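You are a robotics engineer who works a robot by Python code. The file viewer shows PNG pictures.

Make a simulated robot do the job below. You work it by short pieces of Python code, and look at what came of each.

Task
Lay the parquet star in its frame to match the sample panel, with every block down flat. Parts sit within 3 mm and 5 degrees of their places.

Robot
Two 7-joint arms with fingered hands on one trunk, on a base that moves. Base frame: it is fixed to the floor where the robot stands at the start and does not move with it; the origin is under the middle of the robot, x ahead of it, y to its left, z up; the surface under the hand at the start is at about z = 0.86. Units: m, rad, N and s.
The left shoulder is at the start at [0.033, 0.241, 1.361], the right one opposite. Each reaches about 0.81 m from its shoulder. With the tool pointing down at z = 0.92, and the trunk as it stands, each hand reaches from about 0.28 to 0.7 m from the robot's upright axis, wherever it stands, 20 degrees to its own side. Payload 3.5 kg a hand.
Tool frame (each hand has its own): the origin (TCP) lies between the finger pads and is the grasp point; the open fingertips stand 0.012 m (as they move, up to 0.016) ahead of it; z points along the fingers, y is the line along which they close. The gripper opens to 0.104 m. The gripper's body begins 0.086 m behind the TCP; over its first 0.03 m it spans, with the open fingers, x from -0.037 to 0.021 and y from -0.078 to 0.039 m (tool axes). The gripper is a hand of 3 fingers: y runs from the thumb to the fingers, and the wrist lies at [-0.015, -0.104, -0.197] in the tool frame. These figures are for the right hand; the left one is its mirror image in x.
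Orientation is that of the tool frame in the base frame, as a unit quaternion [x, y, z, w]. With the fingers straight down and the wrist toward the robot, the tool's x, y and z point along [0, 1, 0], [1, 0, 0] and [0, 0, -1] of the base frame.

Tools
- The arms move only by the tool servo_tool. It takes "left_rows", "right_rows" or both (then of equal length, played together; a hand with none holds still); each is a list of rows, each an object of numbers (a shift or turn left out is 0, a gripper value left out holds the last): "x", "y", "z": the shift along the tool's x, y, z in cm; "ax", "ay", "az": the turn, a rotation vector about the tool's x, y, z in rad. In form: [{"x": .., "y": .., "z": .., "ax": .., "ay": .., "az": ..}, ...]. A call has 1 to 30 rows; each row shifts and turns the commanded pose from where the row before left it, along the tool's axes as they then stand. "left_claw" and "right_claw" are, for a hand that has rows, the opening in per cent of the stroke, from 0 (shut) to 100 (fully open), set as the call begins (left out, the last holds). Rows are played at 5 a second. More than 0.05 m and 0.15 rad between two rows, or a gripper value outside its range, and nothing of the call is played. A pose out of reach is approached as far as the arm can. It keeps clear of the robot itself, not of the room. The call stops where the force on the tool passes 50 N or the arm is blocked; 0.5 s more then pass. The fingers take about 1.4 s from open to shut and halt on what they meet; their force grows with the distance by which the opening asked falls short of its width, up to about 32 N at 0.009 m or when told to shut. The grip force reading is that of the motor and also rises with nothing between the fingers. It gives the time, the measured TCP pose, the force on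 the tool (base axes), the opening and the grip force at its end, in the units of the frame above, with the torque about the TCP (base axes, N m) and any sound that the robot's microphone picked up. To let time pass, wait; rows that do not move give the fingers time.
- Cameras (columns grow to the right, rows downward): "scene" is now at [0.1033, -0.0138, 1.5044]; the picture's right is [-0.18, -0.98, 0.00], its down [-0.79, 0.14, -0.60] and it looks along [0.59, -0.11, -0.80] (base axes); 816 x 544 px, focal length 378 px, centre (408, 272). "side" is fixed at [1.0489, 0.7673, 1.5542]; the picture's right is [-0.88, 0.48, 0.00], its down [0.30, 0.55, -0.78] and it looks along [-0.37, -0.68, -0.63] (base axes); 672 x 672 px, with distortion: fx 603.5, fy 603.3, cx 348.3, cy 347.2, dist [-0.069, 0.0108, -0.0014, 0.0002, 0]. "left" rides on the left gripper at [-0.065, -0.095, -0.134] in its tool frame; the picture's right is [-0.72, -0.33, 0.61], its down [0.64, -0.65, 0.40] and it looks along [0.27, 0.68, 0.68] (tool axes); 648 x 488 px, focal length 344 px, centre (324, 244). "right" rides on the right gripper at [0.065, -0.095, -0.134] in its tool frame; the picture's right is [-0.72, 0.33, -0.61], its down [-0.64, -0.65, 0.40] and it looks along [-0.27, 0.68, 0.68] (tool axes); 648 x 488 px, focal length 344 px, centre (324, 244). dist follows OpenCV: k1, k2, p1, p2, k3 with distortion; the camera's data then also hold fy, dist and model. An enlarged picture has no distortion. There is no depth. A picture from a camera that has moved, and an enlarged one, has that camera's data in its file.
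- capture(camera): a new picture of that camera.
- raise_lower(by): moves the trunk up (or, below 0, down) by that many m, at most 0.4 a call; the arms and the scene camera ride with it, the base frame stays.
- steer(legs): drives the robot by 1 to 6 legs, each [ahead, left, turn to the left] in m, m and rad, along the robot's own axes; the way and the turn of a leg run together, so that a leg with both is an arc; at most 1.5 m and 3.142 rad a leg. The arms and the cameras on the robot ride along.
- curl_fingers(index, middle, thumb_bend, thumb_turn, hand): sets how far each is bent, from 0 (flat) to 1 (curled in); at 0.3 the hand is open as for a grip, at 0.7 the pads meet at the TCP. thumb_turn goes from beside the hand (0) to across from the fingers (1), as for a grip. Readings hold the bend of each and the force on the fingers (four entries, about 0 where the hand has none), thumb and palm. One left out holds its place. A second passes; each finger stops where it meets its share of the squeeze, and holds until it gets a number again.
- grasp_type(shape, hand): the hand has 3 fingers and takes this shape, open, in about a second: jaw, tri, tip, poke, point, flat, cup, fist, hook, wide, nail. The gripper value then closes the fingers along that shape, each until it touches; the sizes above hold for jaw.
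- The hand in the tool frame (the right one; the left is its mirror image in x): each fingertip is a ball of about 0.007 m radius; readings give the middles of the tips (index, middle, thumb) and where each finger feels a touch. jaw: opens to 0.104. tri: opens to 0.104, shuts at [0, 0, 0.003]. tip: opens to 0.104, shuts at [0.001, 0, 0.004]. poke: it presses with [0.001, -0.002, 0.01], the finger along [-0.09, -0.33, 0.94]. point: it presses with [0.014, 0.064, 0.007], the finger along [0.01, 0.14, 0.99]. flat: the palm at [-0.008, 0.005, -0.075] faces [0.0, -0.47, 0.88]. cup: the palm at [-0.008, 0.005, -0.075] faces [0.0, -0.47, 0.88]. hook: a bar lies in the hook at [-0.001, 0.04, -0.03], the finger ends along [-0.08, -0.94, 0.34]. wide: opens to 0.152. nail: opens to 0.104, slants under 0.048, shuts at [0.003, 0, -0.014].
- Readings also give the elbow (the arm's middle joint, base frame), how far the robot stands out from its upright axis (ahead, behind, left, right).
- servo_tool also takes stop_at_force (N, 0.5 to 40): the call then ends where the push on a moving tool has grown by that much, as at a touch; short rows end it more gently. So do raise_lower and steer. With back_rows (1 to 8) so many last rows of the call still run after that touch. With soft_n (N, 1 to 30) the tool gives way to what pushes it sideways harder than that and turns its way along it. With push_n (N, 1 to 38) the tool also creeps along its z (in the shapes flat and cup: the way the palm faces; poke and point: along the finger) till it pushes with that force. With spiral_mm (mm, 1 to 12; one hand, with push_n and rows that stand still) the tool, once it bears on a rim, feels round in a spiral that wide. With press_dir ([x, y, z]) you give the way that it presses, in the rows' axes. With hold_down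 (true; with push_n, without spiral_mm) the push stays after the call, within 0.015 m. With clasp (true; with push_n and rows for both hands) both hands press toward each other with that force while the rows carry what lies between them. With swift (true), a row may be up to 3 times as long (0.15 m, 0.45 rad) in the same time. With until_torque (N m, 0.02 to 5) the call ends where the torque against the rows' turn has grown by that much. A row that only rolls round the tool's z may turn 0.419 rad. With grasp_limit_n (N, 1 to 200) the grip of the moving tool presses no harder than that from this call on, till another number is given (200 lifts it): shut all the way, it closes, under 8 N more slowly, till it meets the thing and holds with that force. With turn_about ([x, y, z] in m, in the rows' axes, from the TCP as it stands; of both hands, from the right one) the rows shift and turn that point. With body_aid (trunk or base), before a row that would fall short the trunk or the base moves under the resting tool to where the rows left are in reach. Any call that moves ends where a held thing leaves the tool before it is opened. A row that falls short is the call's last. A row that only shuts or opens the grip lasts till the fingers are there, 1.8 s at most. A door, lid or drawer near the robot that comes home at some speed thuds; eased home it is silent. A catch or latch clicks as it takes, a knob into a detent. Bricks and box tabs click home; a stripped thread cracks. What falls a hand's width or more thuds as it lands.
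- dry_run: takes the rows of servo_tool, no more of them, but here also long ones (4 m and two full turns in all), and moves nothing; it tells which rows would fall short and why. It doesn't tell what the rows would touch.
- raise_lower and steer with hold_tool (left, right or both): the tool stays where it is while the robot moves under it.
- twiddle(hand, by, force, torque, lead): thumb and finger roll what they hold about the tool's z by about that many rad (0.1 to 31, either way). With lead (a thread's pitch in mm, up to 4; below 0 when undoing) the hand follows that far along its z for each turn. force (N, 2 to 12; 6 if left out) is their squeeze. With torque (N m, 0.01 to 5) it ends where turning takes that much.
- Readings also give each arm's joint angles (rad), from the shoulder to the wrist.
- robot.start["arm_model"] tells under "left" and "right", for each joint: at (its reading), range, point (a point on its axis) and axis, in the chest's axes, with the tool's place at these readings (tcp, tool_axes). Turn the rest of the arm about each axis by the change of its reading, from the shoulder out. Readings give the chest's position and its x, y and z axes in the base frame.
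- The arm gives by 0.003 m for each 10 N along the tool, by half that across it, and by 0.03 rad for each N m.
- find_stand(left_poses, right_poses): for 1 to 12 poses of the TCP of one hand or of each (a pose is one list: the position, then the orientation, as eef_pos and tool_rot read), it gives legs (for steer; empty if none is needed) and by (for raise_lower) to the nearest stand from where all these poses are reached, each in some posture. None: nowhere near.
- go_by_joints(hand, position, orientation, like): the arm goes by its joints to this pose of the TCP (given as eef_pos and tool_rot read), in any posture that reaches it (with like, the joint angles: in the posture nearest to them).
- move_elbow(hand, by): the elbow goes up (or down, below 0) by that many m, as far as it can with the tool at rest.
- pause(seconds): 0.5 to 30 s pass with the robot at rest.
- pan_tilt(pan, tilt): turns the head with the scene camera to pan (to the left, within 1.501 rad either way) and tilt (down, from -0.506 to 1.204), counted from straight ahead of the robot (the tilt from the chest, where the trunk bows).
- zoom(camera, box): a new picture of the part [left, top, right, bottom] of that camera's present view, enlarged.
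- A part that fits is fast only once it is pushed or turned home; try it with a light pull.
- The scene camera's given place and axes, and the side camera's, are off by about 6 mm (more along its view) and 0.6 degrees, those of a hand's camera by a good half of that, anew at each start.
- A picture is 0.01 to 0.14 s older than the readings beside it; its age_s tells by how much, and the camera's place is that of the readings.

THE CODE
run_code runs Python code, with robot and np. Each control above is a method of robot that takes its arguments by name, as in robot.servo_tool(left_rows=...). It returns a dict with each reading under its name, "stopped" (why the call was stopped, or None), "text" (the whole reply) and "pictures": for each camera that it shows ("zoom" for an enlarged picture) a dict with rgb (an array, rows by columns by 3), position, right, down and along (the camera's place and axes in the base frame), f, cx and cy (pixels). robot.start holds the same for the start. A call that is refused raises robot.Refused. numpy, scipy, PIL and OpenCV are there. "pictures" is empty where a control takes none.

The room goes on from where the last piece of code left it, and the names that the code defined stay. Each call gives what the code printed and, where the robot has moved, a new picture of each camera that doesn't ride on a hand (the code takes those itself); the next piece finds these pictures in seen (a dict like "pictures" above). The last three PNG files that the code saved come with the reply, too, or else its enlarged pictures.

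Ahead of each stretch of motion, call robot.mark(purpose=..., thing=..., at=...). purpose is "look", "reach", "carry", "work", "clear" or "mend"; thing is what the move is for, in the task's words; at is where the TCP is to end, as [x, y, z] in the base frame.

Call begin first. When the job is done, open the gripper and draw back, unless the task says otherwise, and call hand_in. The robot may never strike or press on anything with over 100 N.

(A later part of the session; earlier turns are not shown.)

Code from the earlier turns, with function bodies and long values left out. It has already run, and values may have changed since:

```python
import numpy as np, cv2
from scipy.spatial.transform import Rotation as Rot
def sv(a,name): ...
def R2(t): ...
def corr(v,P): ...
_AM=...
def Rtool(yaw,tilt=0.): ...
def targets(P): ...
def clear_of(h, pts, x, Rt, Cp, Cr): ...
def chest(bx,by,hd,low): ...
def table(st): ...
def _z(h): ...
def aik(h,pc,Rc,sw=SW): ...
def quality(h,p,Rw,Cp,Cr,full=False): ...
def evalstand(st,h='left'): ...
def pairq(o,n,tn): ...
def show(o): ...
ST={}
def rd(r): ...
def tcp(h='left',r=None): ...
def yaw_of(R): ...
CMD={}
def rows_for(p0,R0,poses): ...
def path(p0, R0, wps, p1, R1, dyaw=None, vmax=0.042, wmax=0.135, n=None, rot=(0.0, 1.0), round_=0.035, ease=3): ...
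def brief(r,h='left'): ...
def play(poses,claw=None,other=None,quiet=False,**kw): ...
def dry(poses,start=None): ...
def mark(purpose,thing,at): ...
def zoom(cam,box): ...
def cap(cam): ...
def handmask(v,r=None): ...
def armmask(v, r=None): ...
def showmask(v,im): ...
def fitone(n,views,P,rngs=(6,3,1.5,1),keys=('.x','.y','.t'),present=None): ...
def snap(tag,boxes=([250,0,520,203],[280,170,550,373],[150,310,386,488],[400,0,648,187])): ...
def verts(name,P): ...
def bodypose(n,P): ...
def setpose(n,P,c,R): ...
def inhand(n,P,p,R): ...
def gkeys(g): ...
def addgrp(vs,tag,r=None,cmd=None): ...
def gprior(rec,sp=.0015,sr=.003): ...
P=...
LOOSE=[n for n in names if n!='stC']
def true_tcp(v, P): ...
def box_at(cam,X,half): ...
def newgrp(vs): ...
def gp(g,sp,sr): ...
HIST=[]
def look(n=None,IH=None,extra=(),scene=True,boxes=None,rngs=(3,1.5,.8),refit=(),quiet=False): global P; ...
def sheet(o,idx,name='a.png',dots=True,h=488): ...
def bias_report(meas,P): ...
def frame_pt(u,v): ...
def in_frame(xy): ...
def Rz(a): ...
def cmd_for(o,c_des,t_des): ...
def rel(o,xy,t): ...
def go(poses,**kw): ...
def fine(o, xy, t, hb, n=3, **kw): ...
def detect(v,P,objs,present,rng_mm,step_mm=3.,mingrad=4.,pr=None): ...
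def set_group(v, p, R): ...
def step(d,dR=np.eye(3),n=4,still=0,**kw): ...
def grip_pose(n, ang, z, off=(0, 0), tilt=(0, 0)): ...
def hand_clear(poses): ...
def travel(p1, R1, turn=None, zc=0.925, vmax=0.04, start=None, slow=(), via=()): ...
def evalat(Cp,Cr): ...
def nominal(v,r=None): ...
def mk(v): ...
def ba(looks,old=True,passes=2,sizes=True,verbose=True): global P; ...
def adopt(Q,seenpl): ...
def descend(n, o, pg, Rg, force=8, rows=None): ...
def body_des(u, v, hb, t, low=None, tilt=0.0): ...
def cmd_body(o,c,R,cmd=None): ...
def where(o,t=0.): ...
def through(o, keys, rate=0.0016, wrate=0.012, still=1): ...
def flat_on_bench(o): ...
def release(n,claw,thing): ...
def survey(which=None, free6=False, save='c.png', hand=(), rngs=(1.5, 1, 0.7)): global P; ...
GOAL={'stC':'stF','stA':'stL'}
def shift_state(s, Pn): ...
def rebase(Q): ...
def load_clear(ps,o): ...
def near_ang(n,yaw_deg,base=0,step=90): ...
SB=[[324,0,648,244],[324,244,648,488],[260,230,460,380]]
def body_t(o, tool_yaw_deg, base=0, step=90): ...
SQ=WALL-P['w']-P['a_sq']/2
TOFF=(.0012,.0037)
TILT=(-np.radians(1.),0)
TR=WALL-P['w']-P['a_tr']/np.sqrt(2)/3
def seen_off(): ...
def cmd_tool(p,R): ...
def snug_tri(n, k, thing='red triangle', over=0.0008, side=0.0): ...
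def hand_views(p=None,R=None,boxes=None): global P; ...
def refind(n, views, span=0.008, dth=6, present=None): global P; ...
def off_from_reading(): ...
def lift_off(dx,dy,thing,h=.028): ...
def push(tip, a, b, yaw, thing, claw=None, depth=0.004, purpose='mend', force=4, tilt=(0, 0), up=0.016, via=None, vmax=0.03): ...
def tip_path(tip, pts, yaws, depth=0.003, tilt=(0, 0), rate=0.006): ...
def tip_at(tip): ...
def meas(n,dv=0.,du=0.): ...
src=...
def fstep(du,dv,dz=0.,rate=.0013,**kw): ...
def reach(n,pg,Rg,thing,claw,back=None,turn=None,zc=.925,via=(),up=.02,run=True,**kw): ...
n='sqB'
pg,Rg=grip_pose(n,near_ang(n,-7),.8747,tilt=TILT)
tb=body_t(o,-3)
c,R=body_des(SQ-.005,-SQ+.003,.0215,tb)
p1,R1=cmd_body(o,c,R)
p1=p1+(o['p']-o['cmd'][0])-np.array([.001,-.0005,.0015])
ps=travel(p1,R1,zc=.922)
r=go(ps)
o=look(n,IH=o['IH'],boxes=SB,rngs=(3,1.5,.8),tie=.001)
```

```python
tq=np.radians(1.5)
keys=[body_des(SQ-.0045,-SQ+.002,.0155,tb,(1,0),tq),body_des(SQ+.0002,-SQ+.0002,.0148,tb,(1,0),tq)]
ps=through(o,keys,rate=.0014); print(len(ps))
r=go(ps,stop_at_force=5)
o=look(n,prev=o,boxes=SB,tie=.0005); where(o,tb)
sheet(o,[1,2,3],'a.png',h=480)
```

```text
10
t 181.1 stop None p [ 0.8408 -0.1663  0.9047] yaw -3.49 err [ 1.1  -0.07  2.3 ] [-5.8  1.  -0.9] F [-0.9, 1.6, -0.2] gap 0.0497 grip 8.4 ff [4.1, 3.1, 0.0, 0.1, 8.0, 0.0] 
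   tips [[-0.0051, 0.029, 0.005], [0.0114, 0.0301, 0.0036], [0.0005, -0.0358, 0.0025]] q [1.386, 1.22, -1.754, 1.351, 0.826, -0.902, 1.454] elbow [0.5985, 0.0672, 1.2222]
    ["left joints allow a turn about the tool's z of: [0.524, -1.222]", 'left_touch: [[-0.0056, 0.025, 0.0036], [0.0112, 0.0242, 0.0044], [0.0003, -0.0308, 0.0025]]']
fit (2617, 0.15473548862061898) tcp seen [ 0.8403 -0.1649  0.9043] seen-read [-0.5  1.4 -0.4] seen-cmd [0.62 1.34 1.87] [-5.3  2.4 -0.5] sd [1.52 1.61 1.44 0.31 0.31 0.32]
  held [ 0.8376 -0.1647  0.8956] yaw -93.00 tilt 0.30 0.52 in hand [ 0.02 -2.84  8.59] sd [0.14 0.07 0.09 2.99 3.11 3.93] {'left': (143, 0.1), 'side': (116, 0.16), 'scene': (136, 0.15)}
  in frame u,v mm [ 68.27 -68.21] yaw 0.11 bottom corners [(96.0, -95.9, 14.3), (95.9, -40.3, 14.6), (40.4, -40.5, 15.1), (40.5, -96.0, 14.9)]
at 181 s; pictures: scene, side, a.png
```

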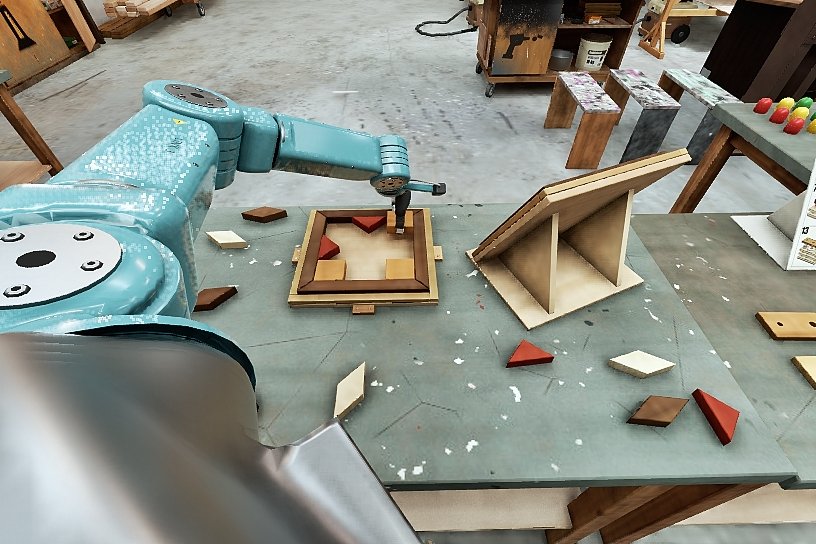

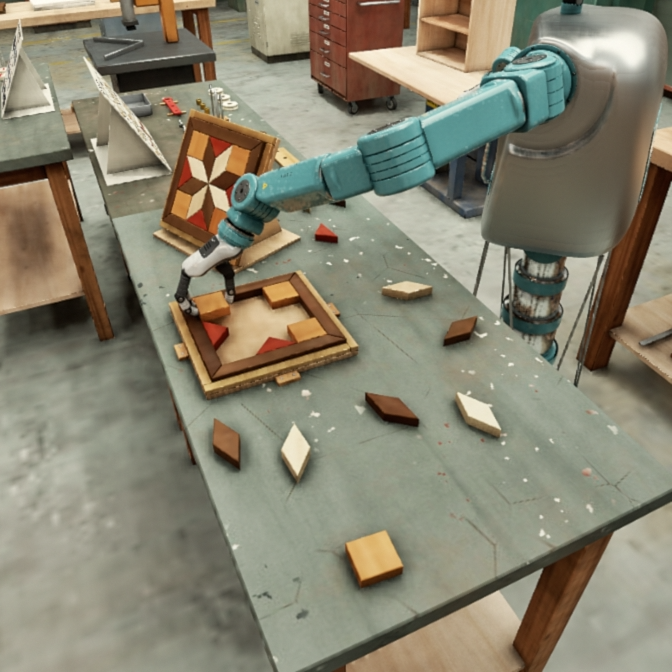

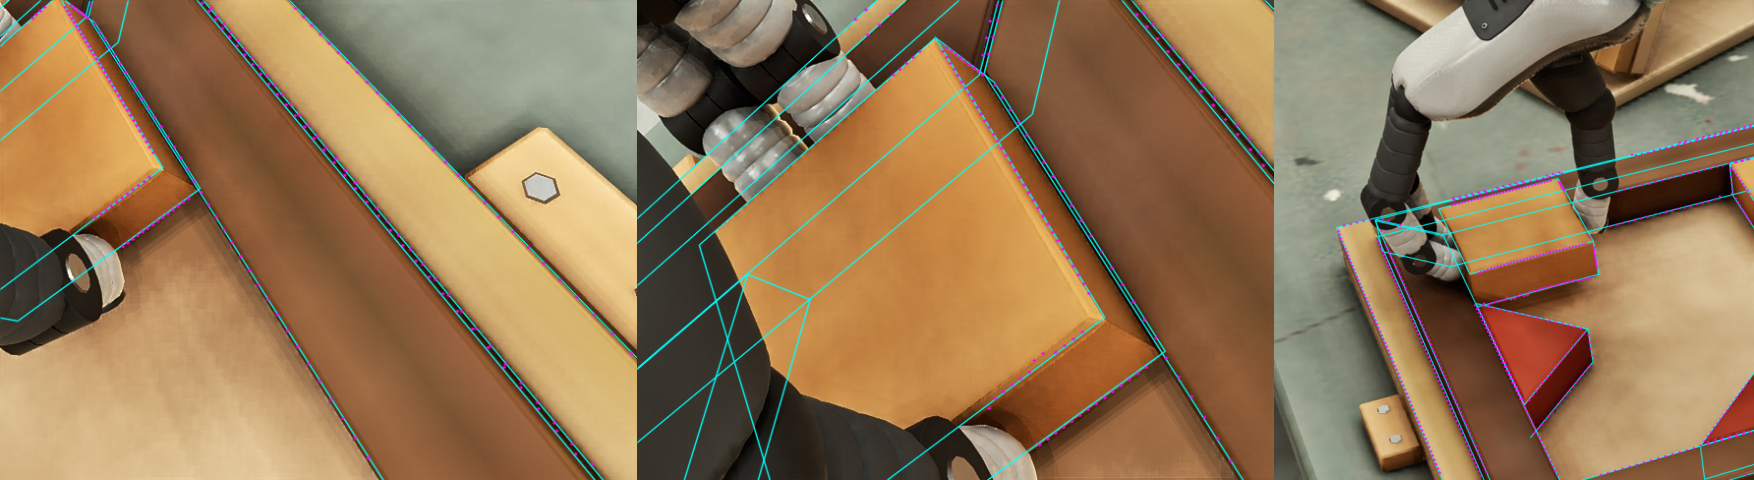

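```python
release(n,60,'square block')
ST['moved']=n; hv=hand_views()
refind(n,hv+[mk(zoom('side',[170,270,290,390]))],span=.005)
s=survey(['sqB','trA','stC','stD','sqD'],hand=hv)
sv(hv[2]['rgb'],'a.png')
```

```text
released: gap 0.0615 ff [0.0, 0.0, 0.0, 0.1, 0.0, 0.1] []
refound sqB 176 [ 67.61 -67.51] -90.09
survey (5553, 0.1349972075067709)
   sqB sqFR off [ 0.15 -0.52] yaw 0.10 sd [0.1  0.08]
   trA trF off [0.73 0.57] yaw 0.21 sd [0.1  0.13]
   stC stF off [0.43 0.14] yaw 0.05 sd [0.06 0.22]
   stD stR off [ 0.42 -0.62] yaw 0.00 sd [0.19 0.05]
   sqD sqNR off [-0.72 -0.51] yaw 0.22 sd [0.07 0.08]
at 182 s; pictures: scene, side, c.png, a.png
```

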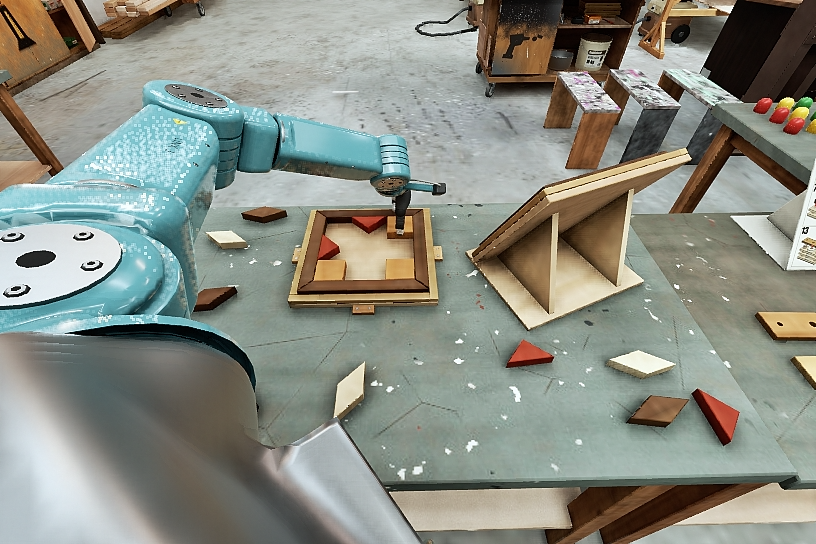

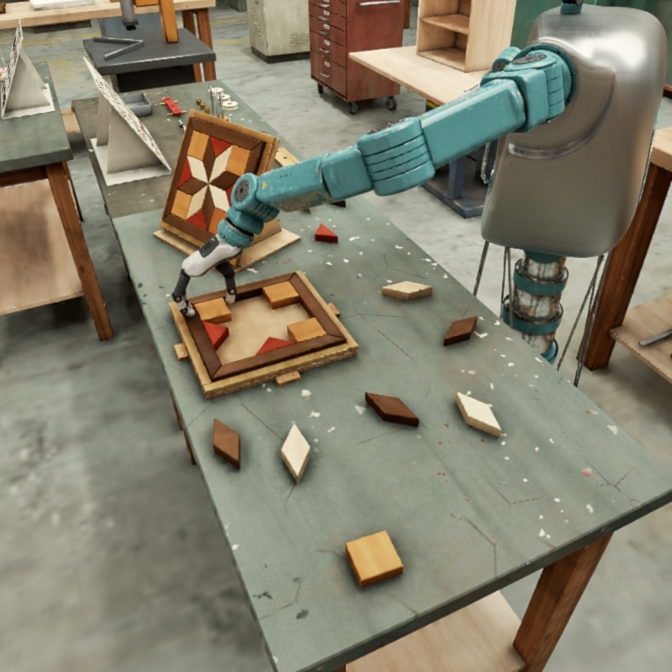

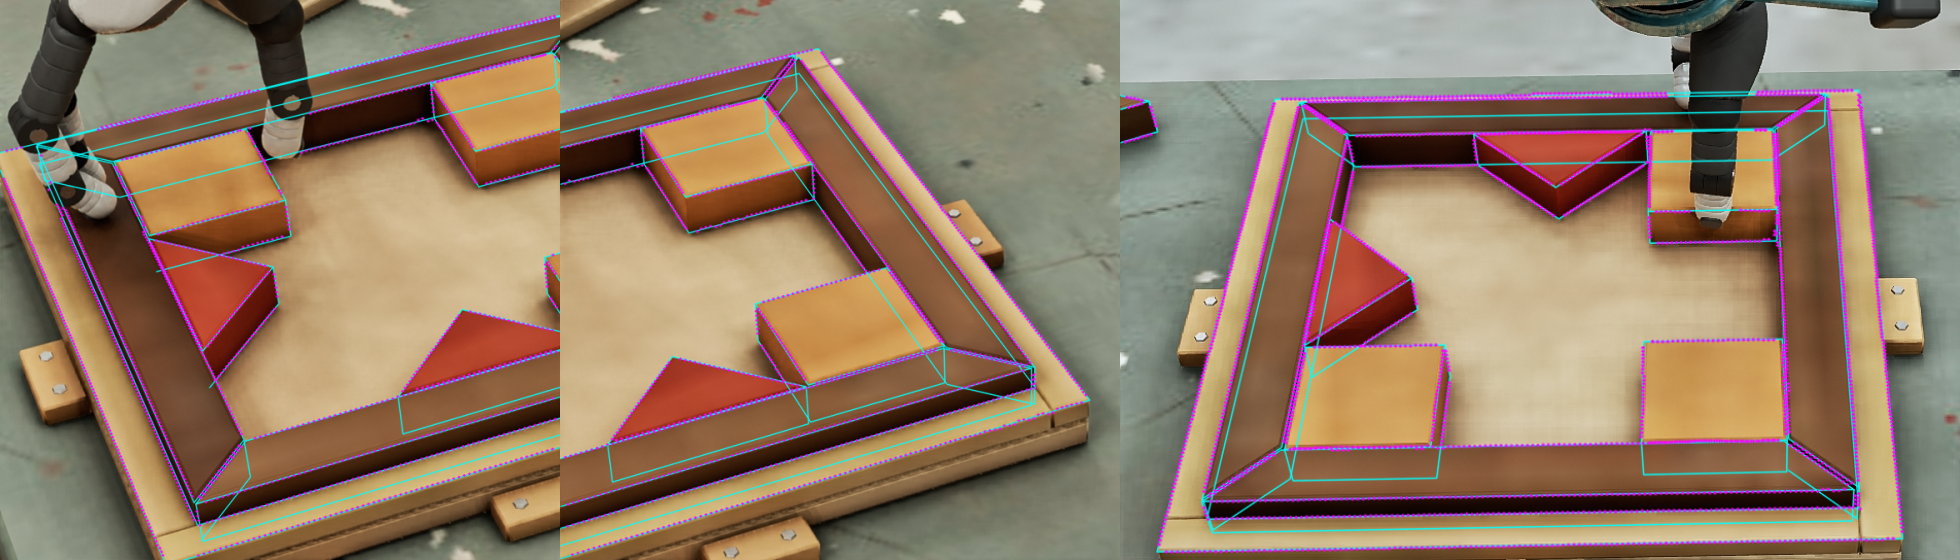

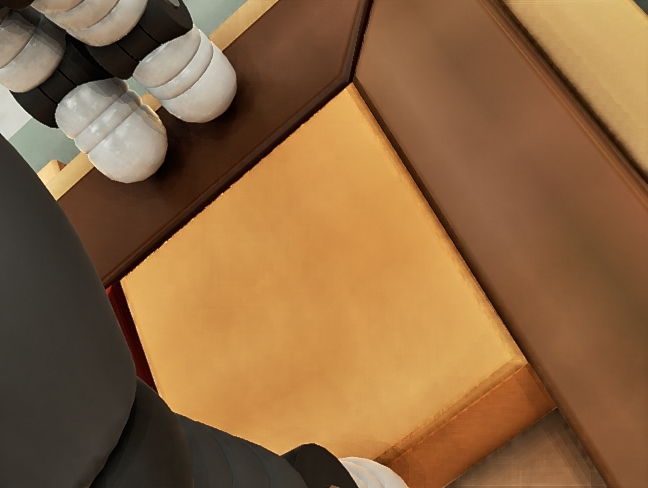

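```python
r=ST['r']; Cp=np.array(r['chest position']); Cr=np.array(r['chest axes']).T
def fam(p,yaw):
    out=quality('left',p,Rtool(np.radians(yaw)),Cp,Cr,full=True)
    if not isinstance(out,tuple): print('out of reach'); return
    sc,q,jm,tor,ben,pan,D,E=out; ok=np.where(jm>0)[0]
    print(np.round(p,3),yaw,'D %.3f'%D)
    for i in ok[::max(1,len(ok)//8)]: print('   q',np.round(q[i],2),'jm %.2f tor %.3f ben %.3f pan %.3f'%(jm[i],tor[i],ben[i],pan[i]),'E',np.round(E[i],3))
T=targets(P)
fam((P['trC.x'],P['trC.y'],.878),3); fam((*T['trR'][:2],.905),87); fam((P['trD.x'],P['trD.y'],.878),-91)
print(_AM['left']['rng'])
```

```text
[ 0.506 -0.354  0.878] 3 D 0.416
   q [ 0.3  -0.36 -0.07  1.75 -0.91 -1.59  0.9 ] jm 0.04 tor -0.046 ben 0.080 pan 0.016 E [ 0.259 -0.119  0.991]
   q [ 0.34 -0.11 -0.3   1.75 -0.67 -1.79  1.1 ] jm 0.22 tor 0.010 ben 0.044 pan 0.016 E [ 0.324 -0.094  0.978]
   q [ 0.45  0.13 -0.53  1.75 -0.39 -1.93  1.35] jm 0.08 tor 0.048 ben 0.052 pan 0.016 E [ 0.392 -0.079  0.987]
   q [ 0.61  0.33 -0.81  1.75 -0.06 -1.99  1.64] jm 0.01 tor 0.077 ben 0.082 pan 0.016 E [ 0.456 -0.076  1.017]
   q [ 0.84  0.47 -1.13  1.75  0.27 -1.96  1.94] jm 0.04 tor 0.099 ben 0.129 pan 0.016 E [ 0.508 -0.086  1.064]
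   q [ 1.13  0.54 -1.51  1.75  0.57 -1.85  2.21] jm 0.16 tor 0.111 ben 0.140 pan 0.016 E [ 0.541 -0.107  1.123]
   q [ 1.42  0.5  -1.89  1.75  0.83 -1.67  2.42] jm 0.34 tor 0.111 ben 0.140 pan 0.016 E [ 0.552 -0.136  1.187]
   q [ 1.67  0.38 -2.24  1.75  1.04 -1.45  2.59] jm 0.33 tor 0.100 ben 0.140 pan 0.016 E [ 0.539 -0.171  1.247]
   q [ 1.86  0.19 -2.53  1.75  1.22 -1.2   2.71] jm 0.04 tor 0.080 ben 0.140 pan 0.016 E [ 0.503 -0.207  1.297]
[ 0.769 -0.175  0.905] 87 D 0.559
   q [ 1.19  0.03  1.16  0.78 -1.59 -1.63  1.76] jm 0.37 tor 0.075 ben 0.167 pan 0.019 E [ 0.485 -0.191  1.136]
   q [ 1.09  0.1   0.84  0.78 -1.26 -1.77  1.78] jm 0.24 tor 0.079 ben 0.167 pan 0.019 E [ 0.49  -0.171  1.115]
   q [ 1.01  0.2   0.53  0.78 -0.93 -1.89  1.84] jm 0.12 tor 0.086 ben 0.167 pan 0.022 E [ 0.501 -0.148  1.102]
   q [ 0.96  0.32  0.21  0.78 -0.57 -1.98  1.95] jm 0.03 tor 0.096 ben 0.163 pan 0.026 E [ 0.515 -0.123  1.098]
   q [ 1.12  0.68 -0.93  0.78  0.68 -1.96  2.41] jm 0.05 tor 0.129 ben 0.167 pan 0.047 E [ 0.567 -0.07   1.147]
   q [ 1.27  0.74 -1.36  0.78  1.03 -1.86  2.5 ] jm 0.15 tor 0.133 ben 0.167 pan 0.052 E [ 0.577 -0.069  1.173]
   q [ 1.44  0.74 -1.8   0.78  1.36 -1.73  2.55] jm 0.28 tor 0.134 ben 0.167 pan 0.056 E [ 0.582 -0.076  1.201]
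   q [ 1.59  0.68 -2.22  0.78  1.68 -1.59  2.56] jm 0.34 tor 0.131 ben 0.167 pan 0.056 E [ 0.581 -0.091  1.225]
[ 0.387 -0.602  0.878] -91 D 0.554
   q [ 0.86 -0.38 -0.09  0.83  0.01 -1.04 -0.36] jm 0.03 tor -0.002 ben 0.140 pan 0.147 E [ 0.33  -0.228  1.081]
   q [ 0.9  -0.25 -0.4   0.83  0.24 -1.02 -0.19] jm 0.16 tor 0.013 ben 0.140 pan 0.124 E [ 0.36  -0.222  1.08 ]
   q [ 0.97 -0.13 -0.71  0.83  0.47 -0.97 -0.03] jm 0.27 tor 0.027 ben 0.140 pan 0.111 E [ 0.39  -0.219  1.089]
   q [ 1.07 -0.04 -1.02  0.83  0.7  -0.89  0.12] jm 0.36 tor 0.040 ben 0.140 pan 0.100 E [ 0.415 -0.22   1.107]
   q [ 1.2   0.01 -1.34  0.83  0.93 -0.78  0.26] jm 0.41 tor 0.048 ben 0.140 pan 0.091 E [ 0.433 -0.225  1.132]
   q [ 1.33  0.01 -1.67  0.83  1.17 -0.66  0.37] jm 0.42 tor 0.052 ben 0.140 pan 0.082 E [ 0.441 -0.234  1.161]
   q [ 1.46 -0.02 -1.99  0.83  1.42 -0.52  0.44] jm 0.38 tor 0.050 ben 0.140 pan 0.088 E [ 0.439 -0.245  1.19 ]
   q [ 1.57 -0.09 -2.31  0.83  1.75 -0.37  0.43] jm 0.26 tor 0.043 ben 0.140 pan 0.108 E [ 0.427 -0.257  1.216]
[[-1.15192  2.96706]
 [-0.40143  2.56563]
 [-2.56563  2.56563]
 [ 0.03491  2.51327]
 [-2.86234  2.86234]
 [-2.00713  2.00713]
 [-3.00197  3.00197]]
at 182 s; pictures: none, as the robot has not moved
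```

```python
ST['moved']=None
n='trC'; pg,Rg=grip_pose(n,90,.8747,off=TOFF,tilt=TILT); print(pg,np.degrees(yaw_of(Rg)))
via=[(.60,-.215,.93),(.515,-.29,.925)]
ps=reach(n,pg,Rg,'red triangle',44,via=via,run=False)
print([round(hand_clear([x]),3) for x in ps])
if hand_clear(ps)>.008:
    o=reach(n,pg,Rg,'red triangle',44,via=via)
    sheet(o,[0,1,2,4],'a.png',h=400)
```

```text
[ 0.51112833 -0.35615546  0.87821692] 3.214482004378164
rows 16 panel 0.003
every row is in reach
left fingertips at the last pose, as now bent (base frame): [[0.551, -0.36, 0.897], [0.55, -0.343, 0.897], [0.473, -0.358, 0.897]]
[np.float64(0.064), np.float64(0.051), np.float64(0.052), np.float64(0.055), np.float64(0.059), np.float64(0.064), np.float64(0.071), np.float64(0.079), np.float64(0.071), np.float64(0.062), np.float64(0.045), np.float64(0.013), np.float64(0.003), np.float64(0.003), np.float64(0.003), np.float64(0.003)]
at 182 s; pictures: scene, side
```

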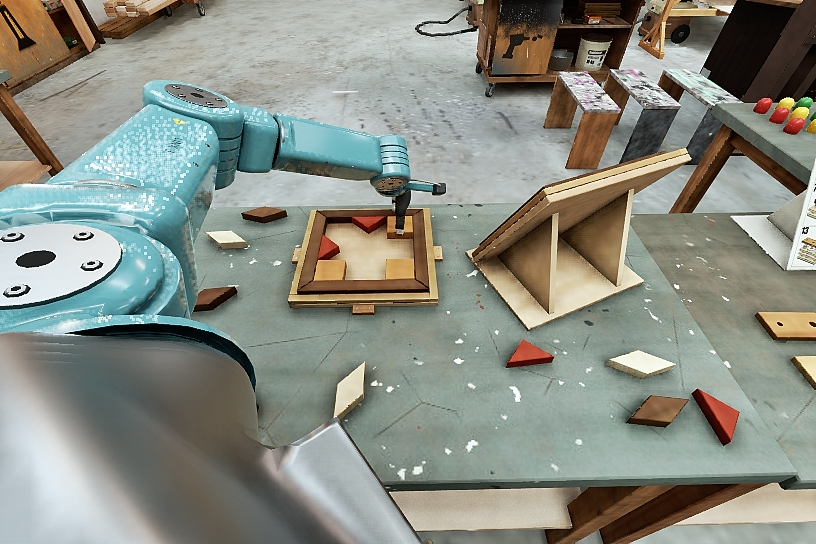

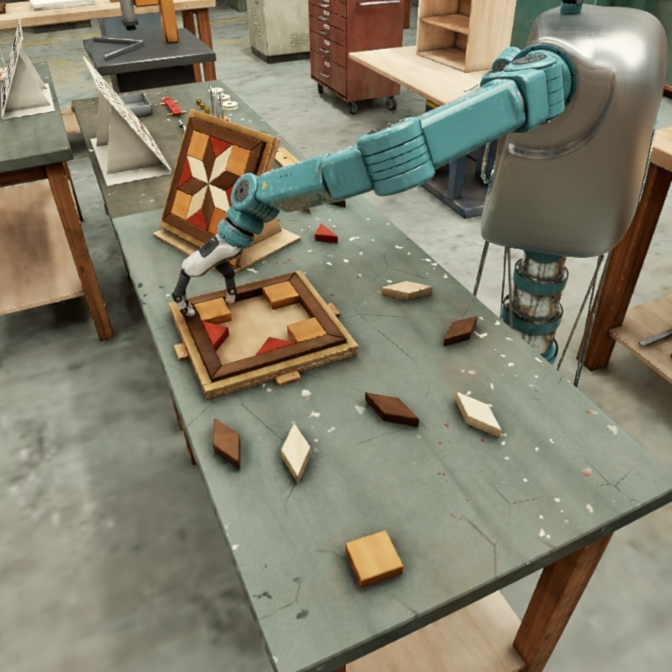

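```python
o=reach(n,pg,Rg,'red triangle',43,via=via)
sheet(o,[0,1,2,4],'a.png',h=400)
hv=cap('left'); sv(hv['rgb'],'b.png')
```

```text
rows 16 panel 0.003
t 186.0 stop None p [ 0.5115 -0.3567  0.9002] yaw 3.24 err [ 0.37 -0.54  1.98] [-4.6 -3.9  0.4] F [0.5, -0.1, 0.2] gap 0.0446 grip 0.0 ff [0.0, 0.0, 0.0, 0.0, 0.1, 0.0] 
   tips [[-0.0061, 0.0284, 0.0034], [0.0102, 0.0298, 0.0036], [0.0002, -0.0298, 0.0027]] q [1.325, 0.543, -1.702, 1.782, 0.733, -1.803, 2.321] elbow [0.5541, -0.1227, 1.1724]
    ["left joints allow a turn about the tool's z of: [1.745, -1.047]"]
fit (564, 0.11716435993702062) tcp seen [ 0.5117 -0.3565  0.901 ] seen-read [0.2 0.2 0.8] seen-cmd [ 0.56 -0.33  2.82] [-4.8 -3.7 -0.1] sd [1.91 1.92 1.94 0.46 0.4  0.46]
piece moved by [ 0.11  0.27 -0.01]
at 186 s; pictures: scene, side, a.png, b.png
```

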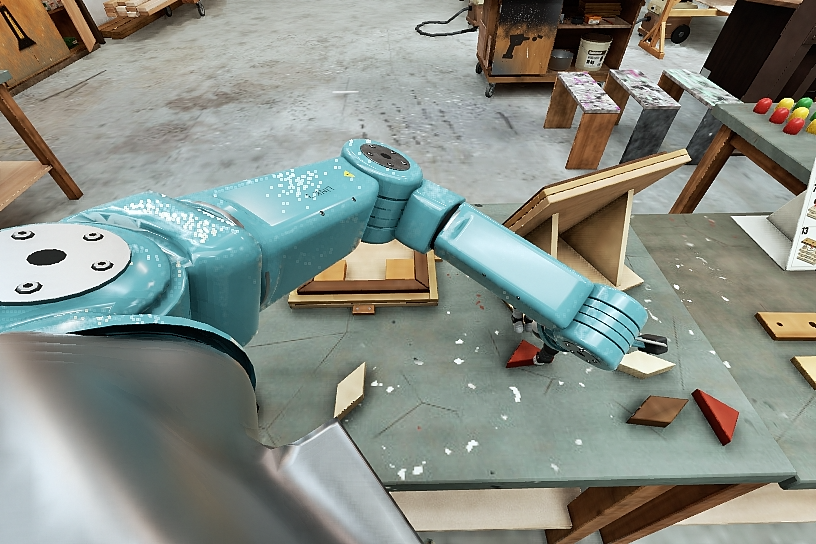

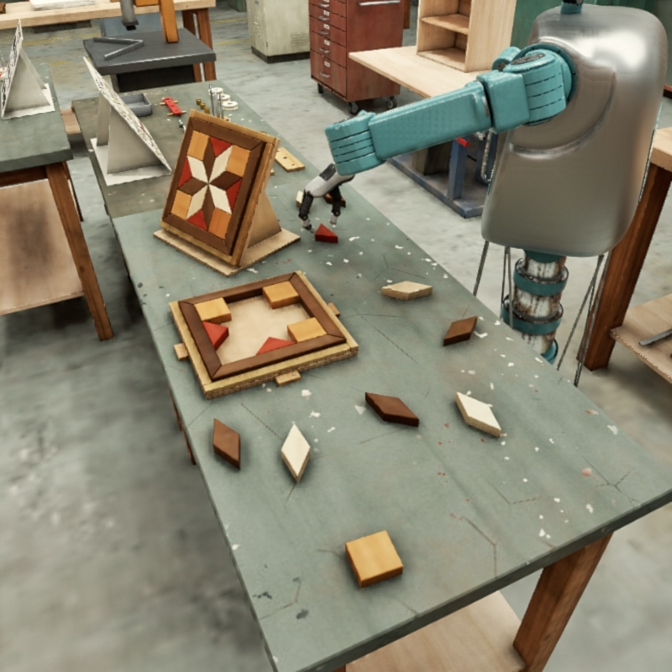

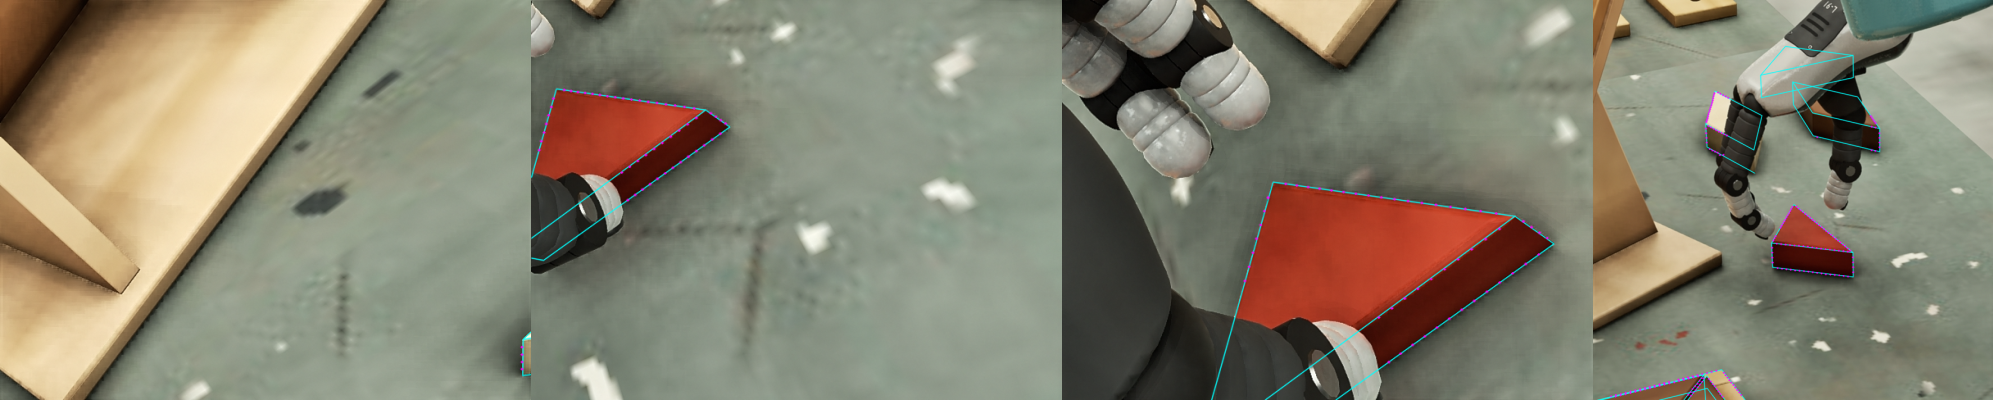

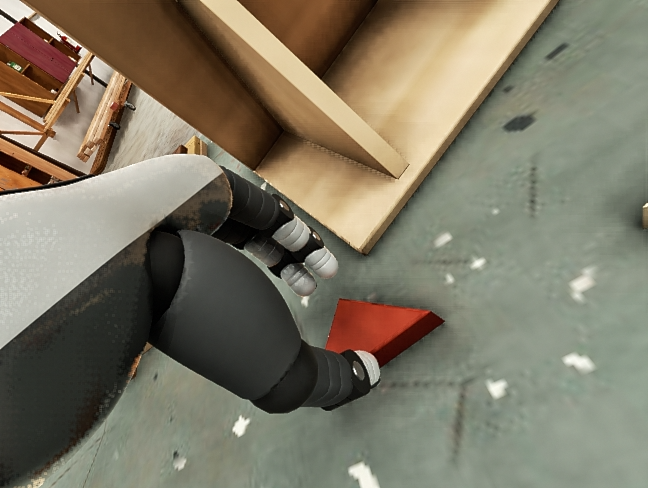

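```python
v=o['views'][2]; w=corr(v,P); H,W=v['rgb'].shape[:2]
def ray_z(w,uv,z):
    d=np.array(w['along'])+np.array(w['right'])*(uv[0]-w['cx'])/w['f']+np.array(w['down'])*(uv[1]-w['cy'])/w['f']
    return np.array(w['position'])+d*(z-w['position'][2])/d[2]
k=W/531
print(ray_z(w,((1343-1062)*k,69*k),.860), ray_z(w,((1335-1062)*k,64*k),.866))
for t in ST['r']['left_fingertips']: print(pg+Rg@np.array(t))
```

```text
[ 0.56001697 -0.37230804  0.86      ] [ 0.55777454 -0.37295522  0.866     ]
[ 0.53988062 -0.36065028  0.87531309]
[ 0.54036769 -0.34429724  0.87513755]
[ 0.48141558 -0.35762388  0.87499725]
at 186 s; pictures: none, as the robot has not moved
```

```python
pg,Rg=grip_pose(n,90,.8747,off=TOFF,tilt=TILT)
r=descend(n,o,pg,Rg)
if r:
    LOOSE.remove(n); GOAL[n]='trR'
    o=look(n,scene=False,boxes=SB)
    V=verts(n,P); print(np.round((V[3:,2]-P['z0'])*1000,1))
sheet(o,[0,1,2,3],'a.png',h=400)
```

```text
correction mm [ -0.4   0.7 -22.4] [ 4.8  3.7 -0.1]
at grip pose, off by [1.6 0.2 0.6] None [0.0, 0.0, 0.1, 0.1, 0.0, 0.0]
t 189.0 stop None p [ 0.5124 -0.356   0.8786] yaw 3.24 err [ 1.63 -0.55  3.37] [-3.9 -1.7  0.5] F [-0.3, 0.3, 0.7] gap 0.0316 grip 8.4 ff [3.4, 2.7, 0.0, 0.1, 5.9, 0.0] 
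   tips [[-0.0056, 0.0215, 0.0033], [0.0109, 0.0225, 0.0041], [0.0003, -0.0225, 0.0013]] q [1.283, 0.527, -1.712, 1.731, 0.703, -1.765, 2.318] elbow [0.5498, -0.1231, 1.1558]
    ["left joints allow a turn about the tool's z of: [1.92, -1.047]", 'left_touch: [[-0.0032, 0.0166, 0.0037], [0.0068, 0.0196, 0.003], [0.0002, -0.0158, 0.0029]]']
Traceback (most recent call last):
  File "code105", line 5, in <module>
    o=look(n,scene=False,boxes=SB)
ValueError: need at least one array to concatenate
at 189 s; pictures: scene, side, 768_zoom.png, 769_zoom.png, 770_zoom.png
```

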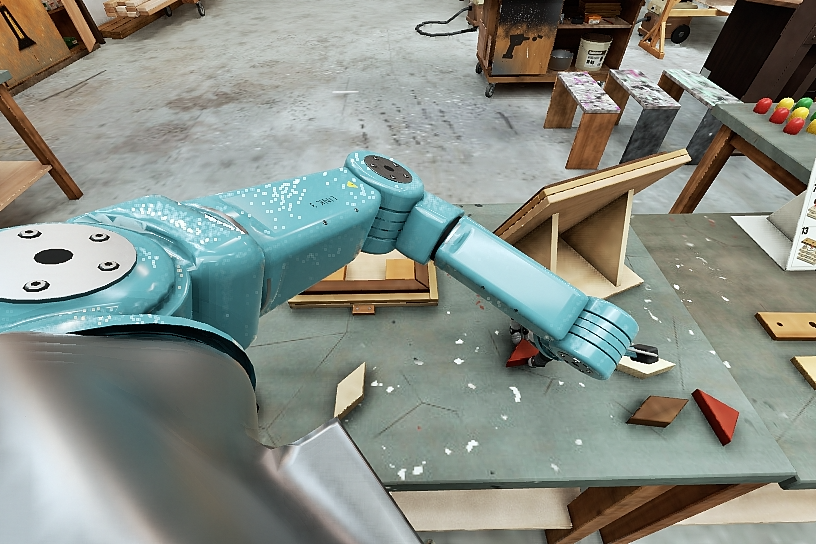

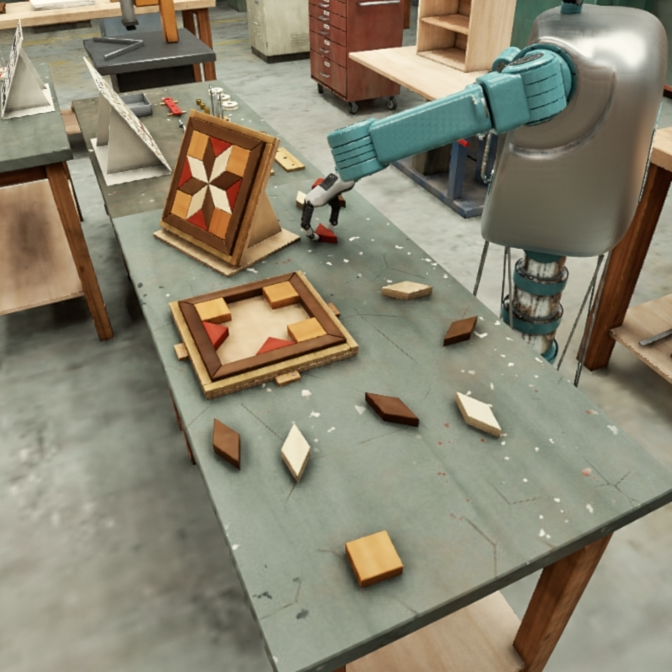

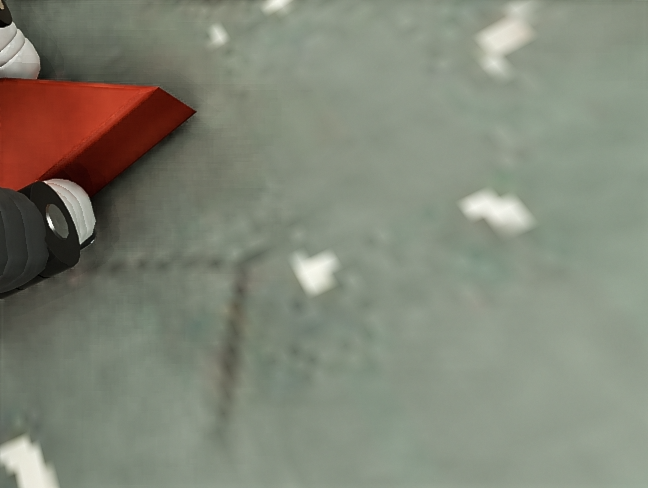

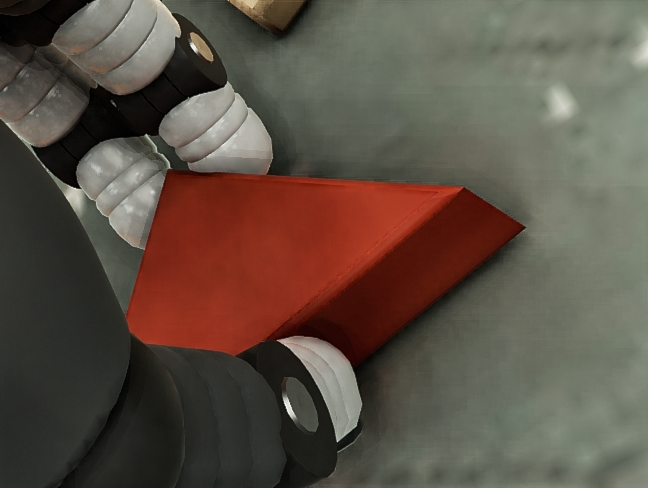

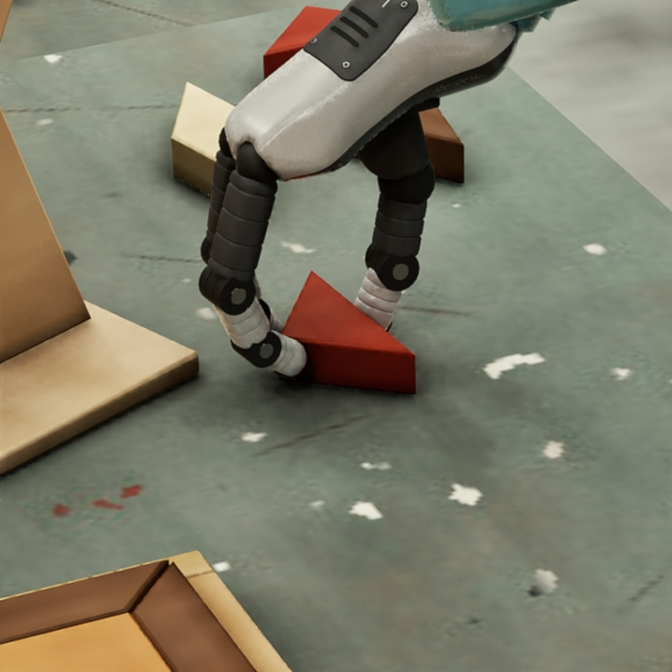

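```python
src=open('lib10.py').read().replace("        P,sd,st=solve(P,m,fr_,pri,iters=3,c=rng*1.5)\n","        if m: P,sd,st=solve(P,m,fr_,pri,iters=3,c=rng*1.5)\n")
src=src[src.index('def look('):src.index('def sheet(')]
open('lib23.py','w').write(src); exec(src)
prevIH=[h['IH'] for h in HIST if h['n'] in('trA','trB') and 'IH' in h]
for a,b in prevIH: print(np.round(a*1000,1),np.round(Rot.from_matrix(b).as_euler('xyz',degrees=True),1))
o=look(n,IH=prevIH[0],scene=False,boxes=SB,rngs=(4,3,1.5,.8),tie=None)
V=verts(n,P); print(np.round((V[3:,2]-P['z0'])*1000,1),np.round(Rot.from_matrix(o['IH'][1]).as_euler('xyz',degrees=True),1))
sheet(o,[0,1,2,3],'a.png',h=400)
```

```text
[ 1.4 -3.2  8.8] [178.9  -0.2 176.7]
[ 1.7 -3.2  7.7] [176.1  -1.1 176.5]
[ 1.9 -4.1  8.1] [178.2   0.8 177.5]
[ 1.7 -4.2  8.2] [178.5   0.8 177.4]
[ 1.6 -4.   8.1] [178.4   0.8 177.4]
[3.7 3.1 6.6] [-179.    -0.9   22.5]
[4.3 3.5 7.3] [-178.    -1.5   22.3]
[4.5 3.2 7.5] [-177.8   -1.3   22.6]
[6.4 3.2 7.8] [-177.6   -1.5   22.4]
fit (493, 0.05184812799183132) tcp seen [ 0.5121 -0.3557  0.8785] seen-read [-0.3  0.3 -0.1] seen-cmd [ 1.33 -0.23  3.3 ] [-3.8 -1.7  0.5] sd [1.95 1.98 1.97 1.89 0.37 0.98]
  held [ 0.5093 -0.3531  0.8698] yaw -85.42 tilt -1.43 0.38 in hand [ 2.75 -2.81  8.65] sd [0.77 1.53 0.93 4.24 4.5  6.59] {'left': (134, 0.03), 'side': (105, 0.05), 'scene': (1, 0.0)}
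[2.  0.7 0.1] [178.6   1.4 178.6]
at 189 s; pictures: a.png
```

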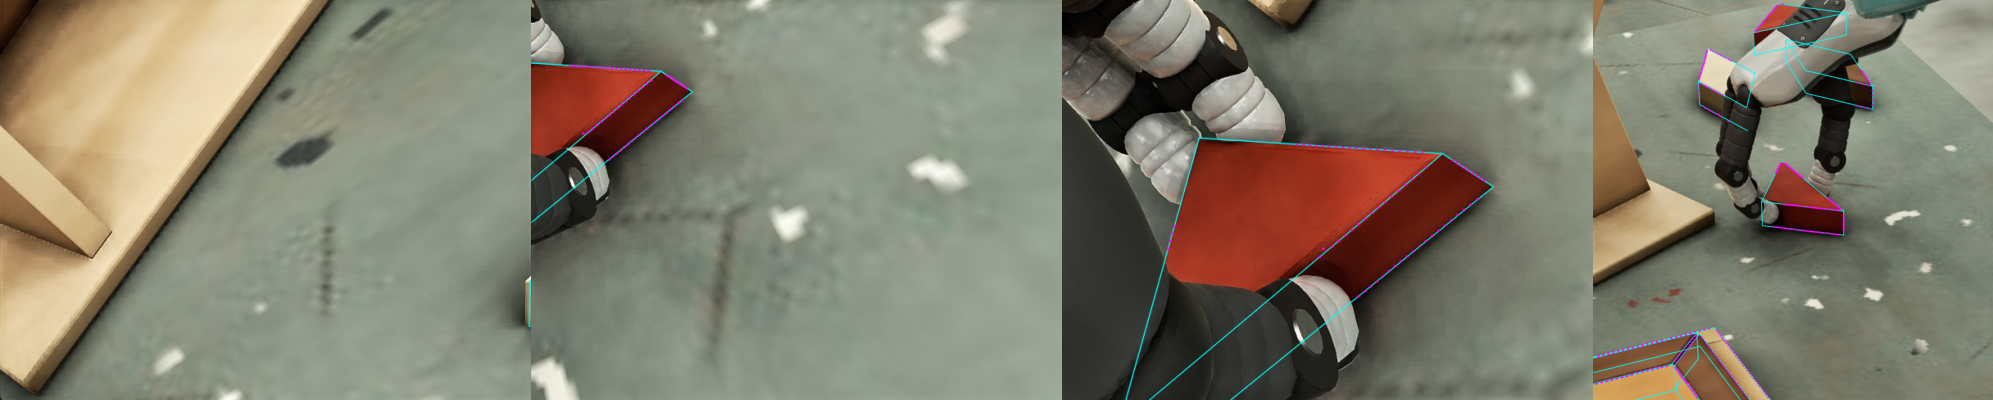

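```python
tb=0.
c,R=body_des(-.0003,-TR+.005,.0225,tb)
p1,R1=cmd_body(o,c,R); p1=p1+(o['p']-o['cmd'][0])-np.array([.001,.0,.0015])
print(p1,np.degrees(yaw_of(R1)))
for via,r0 in(([(.515,-.29,.925),(.60,-.17,.93),(.70,-.14,.93)],.10),([(.515,-.29,.925),(.61,-.19,.93),(.70,-.16,.93)],.13)):
    ps=travel(p1,R1,zc=.922,via=via,r0=r0); print(len(ps),[round(float(hand_clear([x])),3) for x in ps]); print(dry(ps))
```

```text
[ 0.77077951 -0.16890603  0.91053756] 85.48670901975927
18 [0.002, 0.004, 0.029, 0.058, 0.075, 0.05, 0.047, 0.044, 0.042, 0.033, 0.026, 0.03, 0.019, 0.037, 0.056, 0.056, 0.055, 0.055]
every row is in reach
left fingertips at the last pose, as now bent (base frame): [[0.779, -0.147, 0.91], [0.763, -0.144, 0.91], [0.77, -0.19, 0.91]]
19 [0.002, 0.004, 0.027, 0.055, 0.072, 0.049, 0.042, 0.034, 0.027, 0.019, 0.011, 0.006, 0.017, 0.006, 0.035, 0.055, 0.055, 0.055, 0.055]
every row is in reach
left fingertips at the last pose, as now bent (base frame): [[0.779, -0.147, 0.91], [0.763, -0.144, 0.91], [0.77, -0.19, 0.91]]
at 189 s; pictures: scene, side
```

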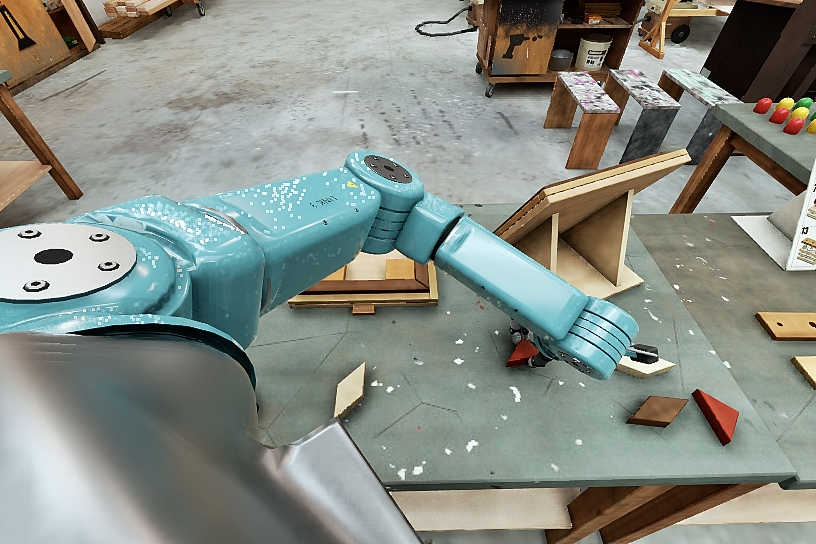

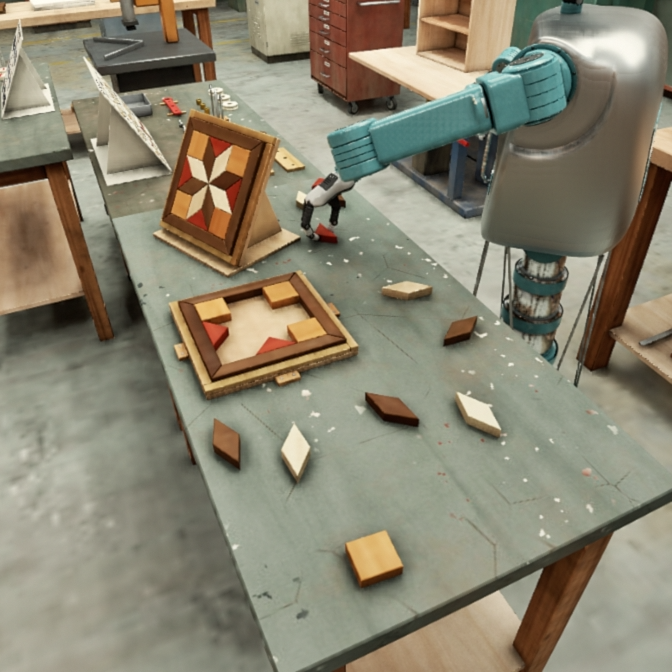

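```python
via=[(.512,-.29,.925),(.60,-.15,.93),(.735,-.112,.93)]
ps=travel(p1,R1,zc=.922,via=via,r0=.11); cl=[round(float(hand_clear([x])),3) for x in ps]; print(len(ps),cl)
if min(cl[4:])>.035:
    mark('carry','red triangle',p1+[0,-.005,-.007])
    r=go(ps)
    o=look(n,IH=o['IH'],boxes=SB,rngs=(3,1.5,.8),tie=.001); where(o,tb)
    sheet(o,[1,2,3,4],'a.png',h=400)
```

```text
19 [0.002, 0.004, 0.028, 0.057, 0.081, 0.064, 0.064, 0.063, 0.065, 0.057, 0.048, 0.042, 0.051, 0.039, 0.053, 0.059, 0.057, 0.056, 0.055]
t 193.3 stop None p [ 0.7703 -0.169   0.9141] yaw 85.40 err [-0.48 -0.09  3.56] [-1.4 -4.5 -1.6] F [-0.1, 1.0, -0.1] gap 0.0297 grip 7.9 ff [3.4, 2.7, 0.0, 0.0, 5.5, 0.0] 
   tips [[-0.0062, 0.0193, 0.0033], [0.0116, 0.0227, 0.0036], [0.0003, -0.0223, 0.0026]] q [1.314, 0.75, -1.461, 0.777, 1.096, -1.85, 2.47] elbow [0.5823, -0.0678, 1.1838]
    ["left joints allow a turn about the tool's z of: [2.269, -0.175]", 'left_touch: [[-0.0029, 0.0169, 0.0032], [0.0083, 0.0182, 0.0031], [0.0006, -0.0163, 0.0031]]']
fit (2546, 0.14792181128734244) tcp seen [ 0.7705 -0.1686  0.913 ] seen-read [ 0.2  0.4 -1.1] seen-cmd [-0.24  0.29  2.43] [-3.3 -3.3 -1.8] sd [0.55 1.17 0.98 0.26 0.16 0.16]
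  held [ 0.7675 -0.1713  0.9039] yaw -3.19 tilt 1.32 -0.06 in hand [ 2.57 -3.1   9.06] sd [0.12 0.08 0.11 2.97 5.82 3.9 ] {'left': (132, 0.1), 'side': (105, 0.15), 'scene': (114, 0.12)}
  in frame u,v mm [ -1.4  -78.64] yaw -0.07 bottom corners [(37.5, -91.5, 22.7), (-1.4, -52.5, 23.6), (-40.4, -91.4, 22.7)]
at 193 s; pictures: scene, side
```

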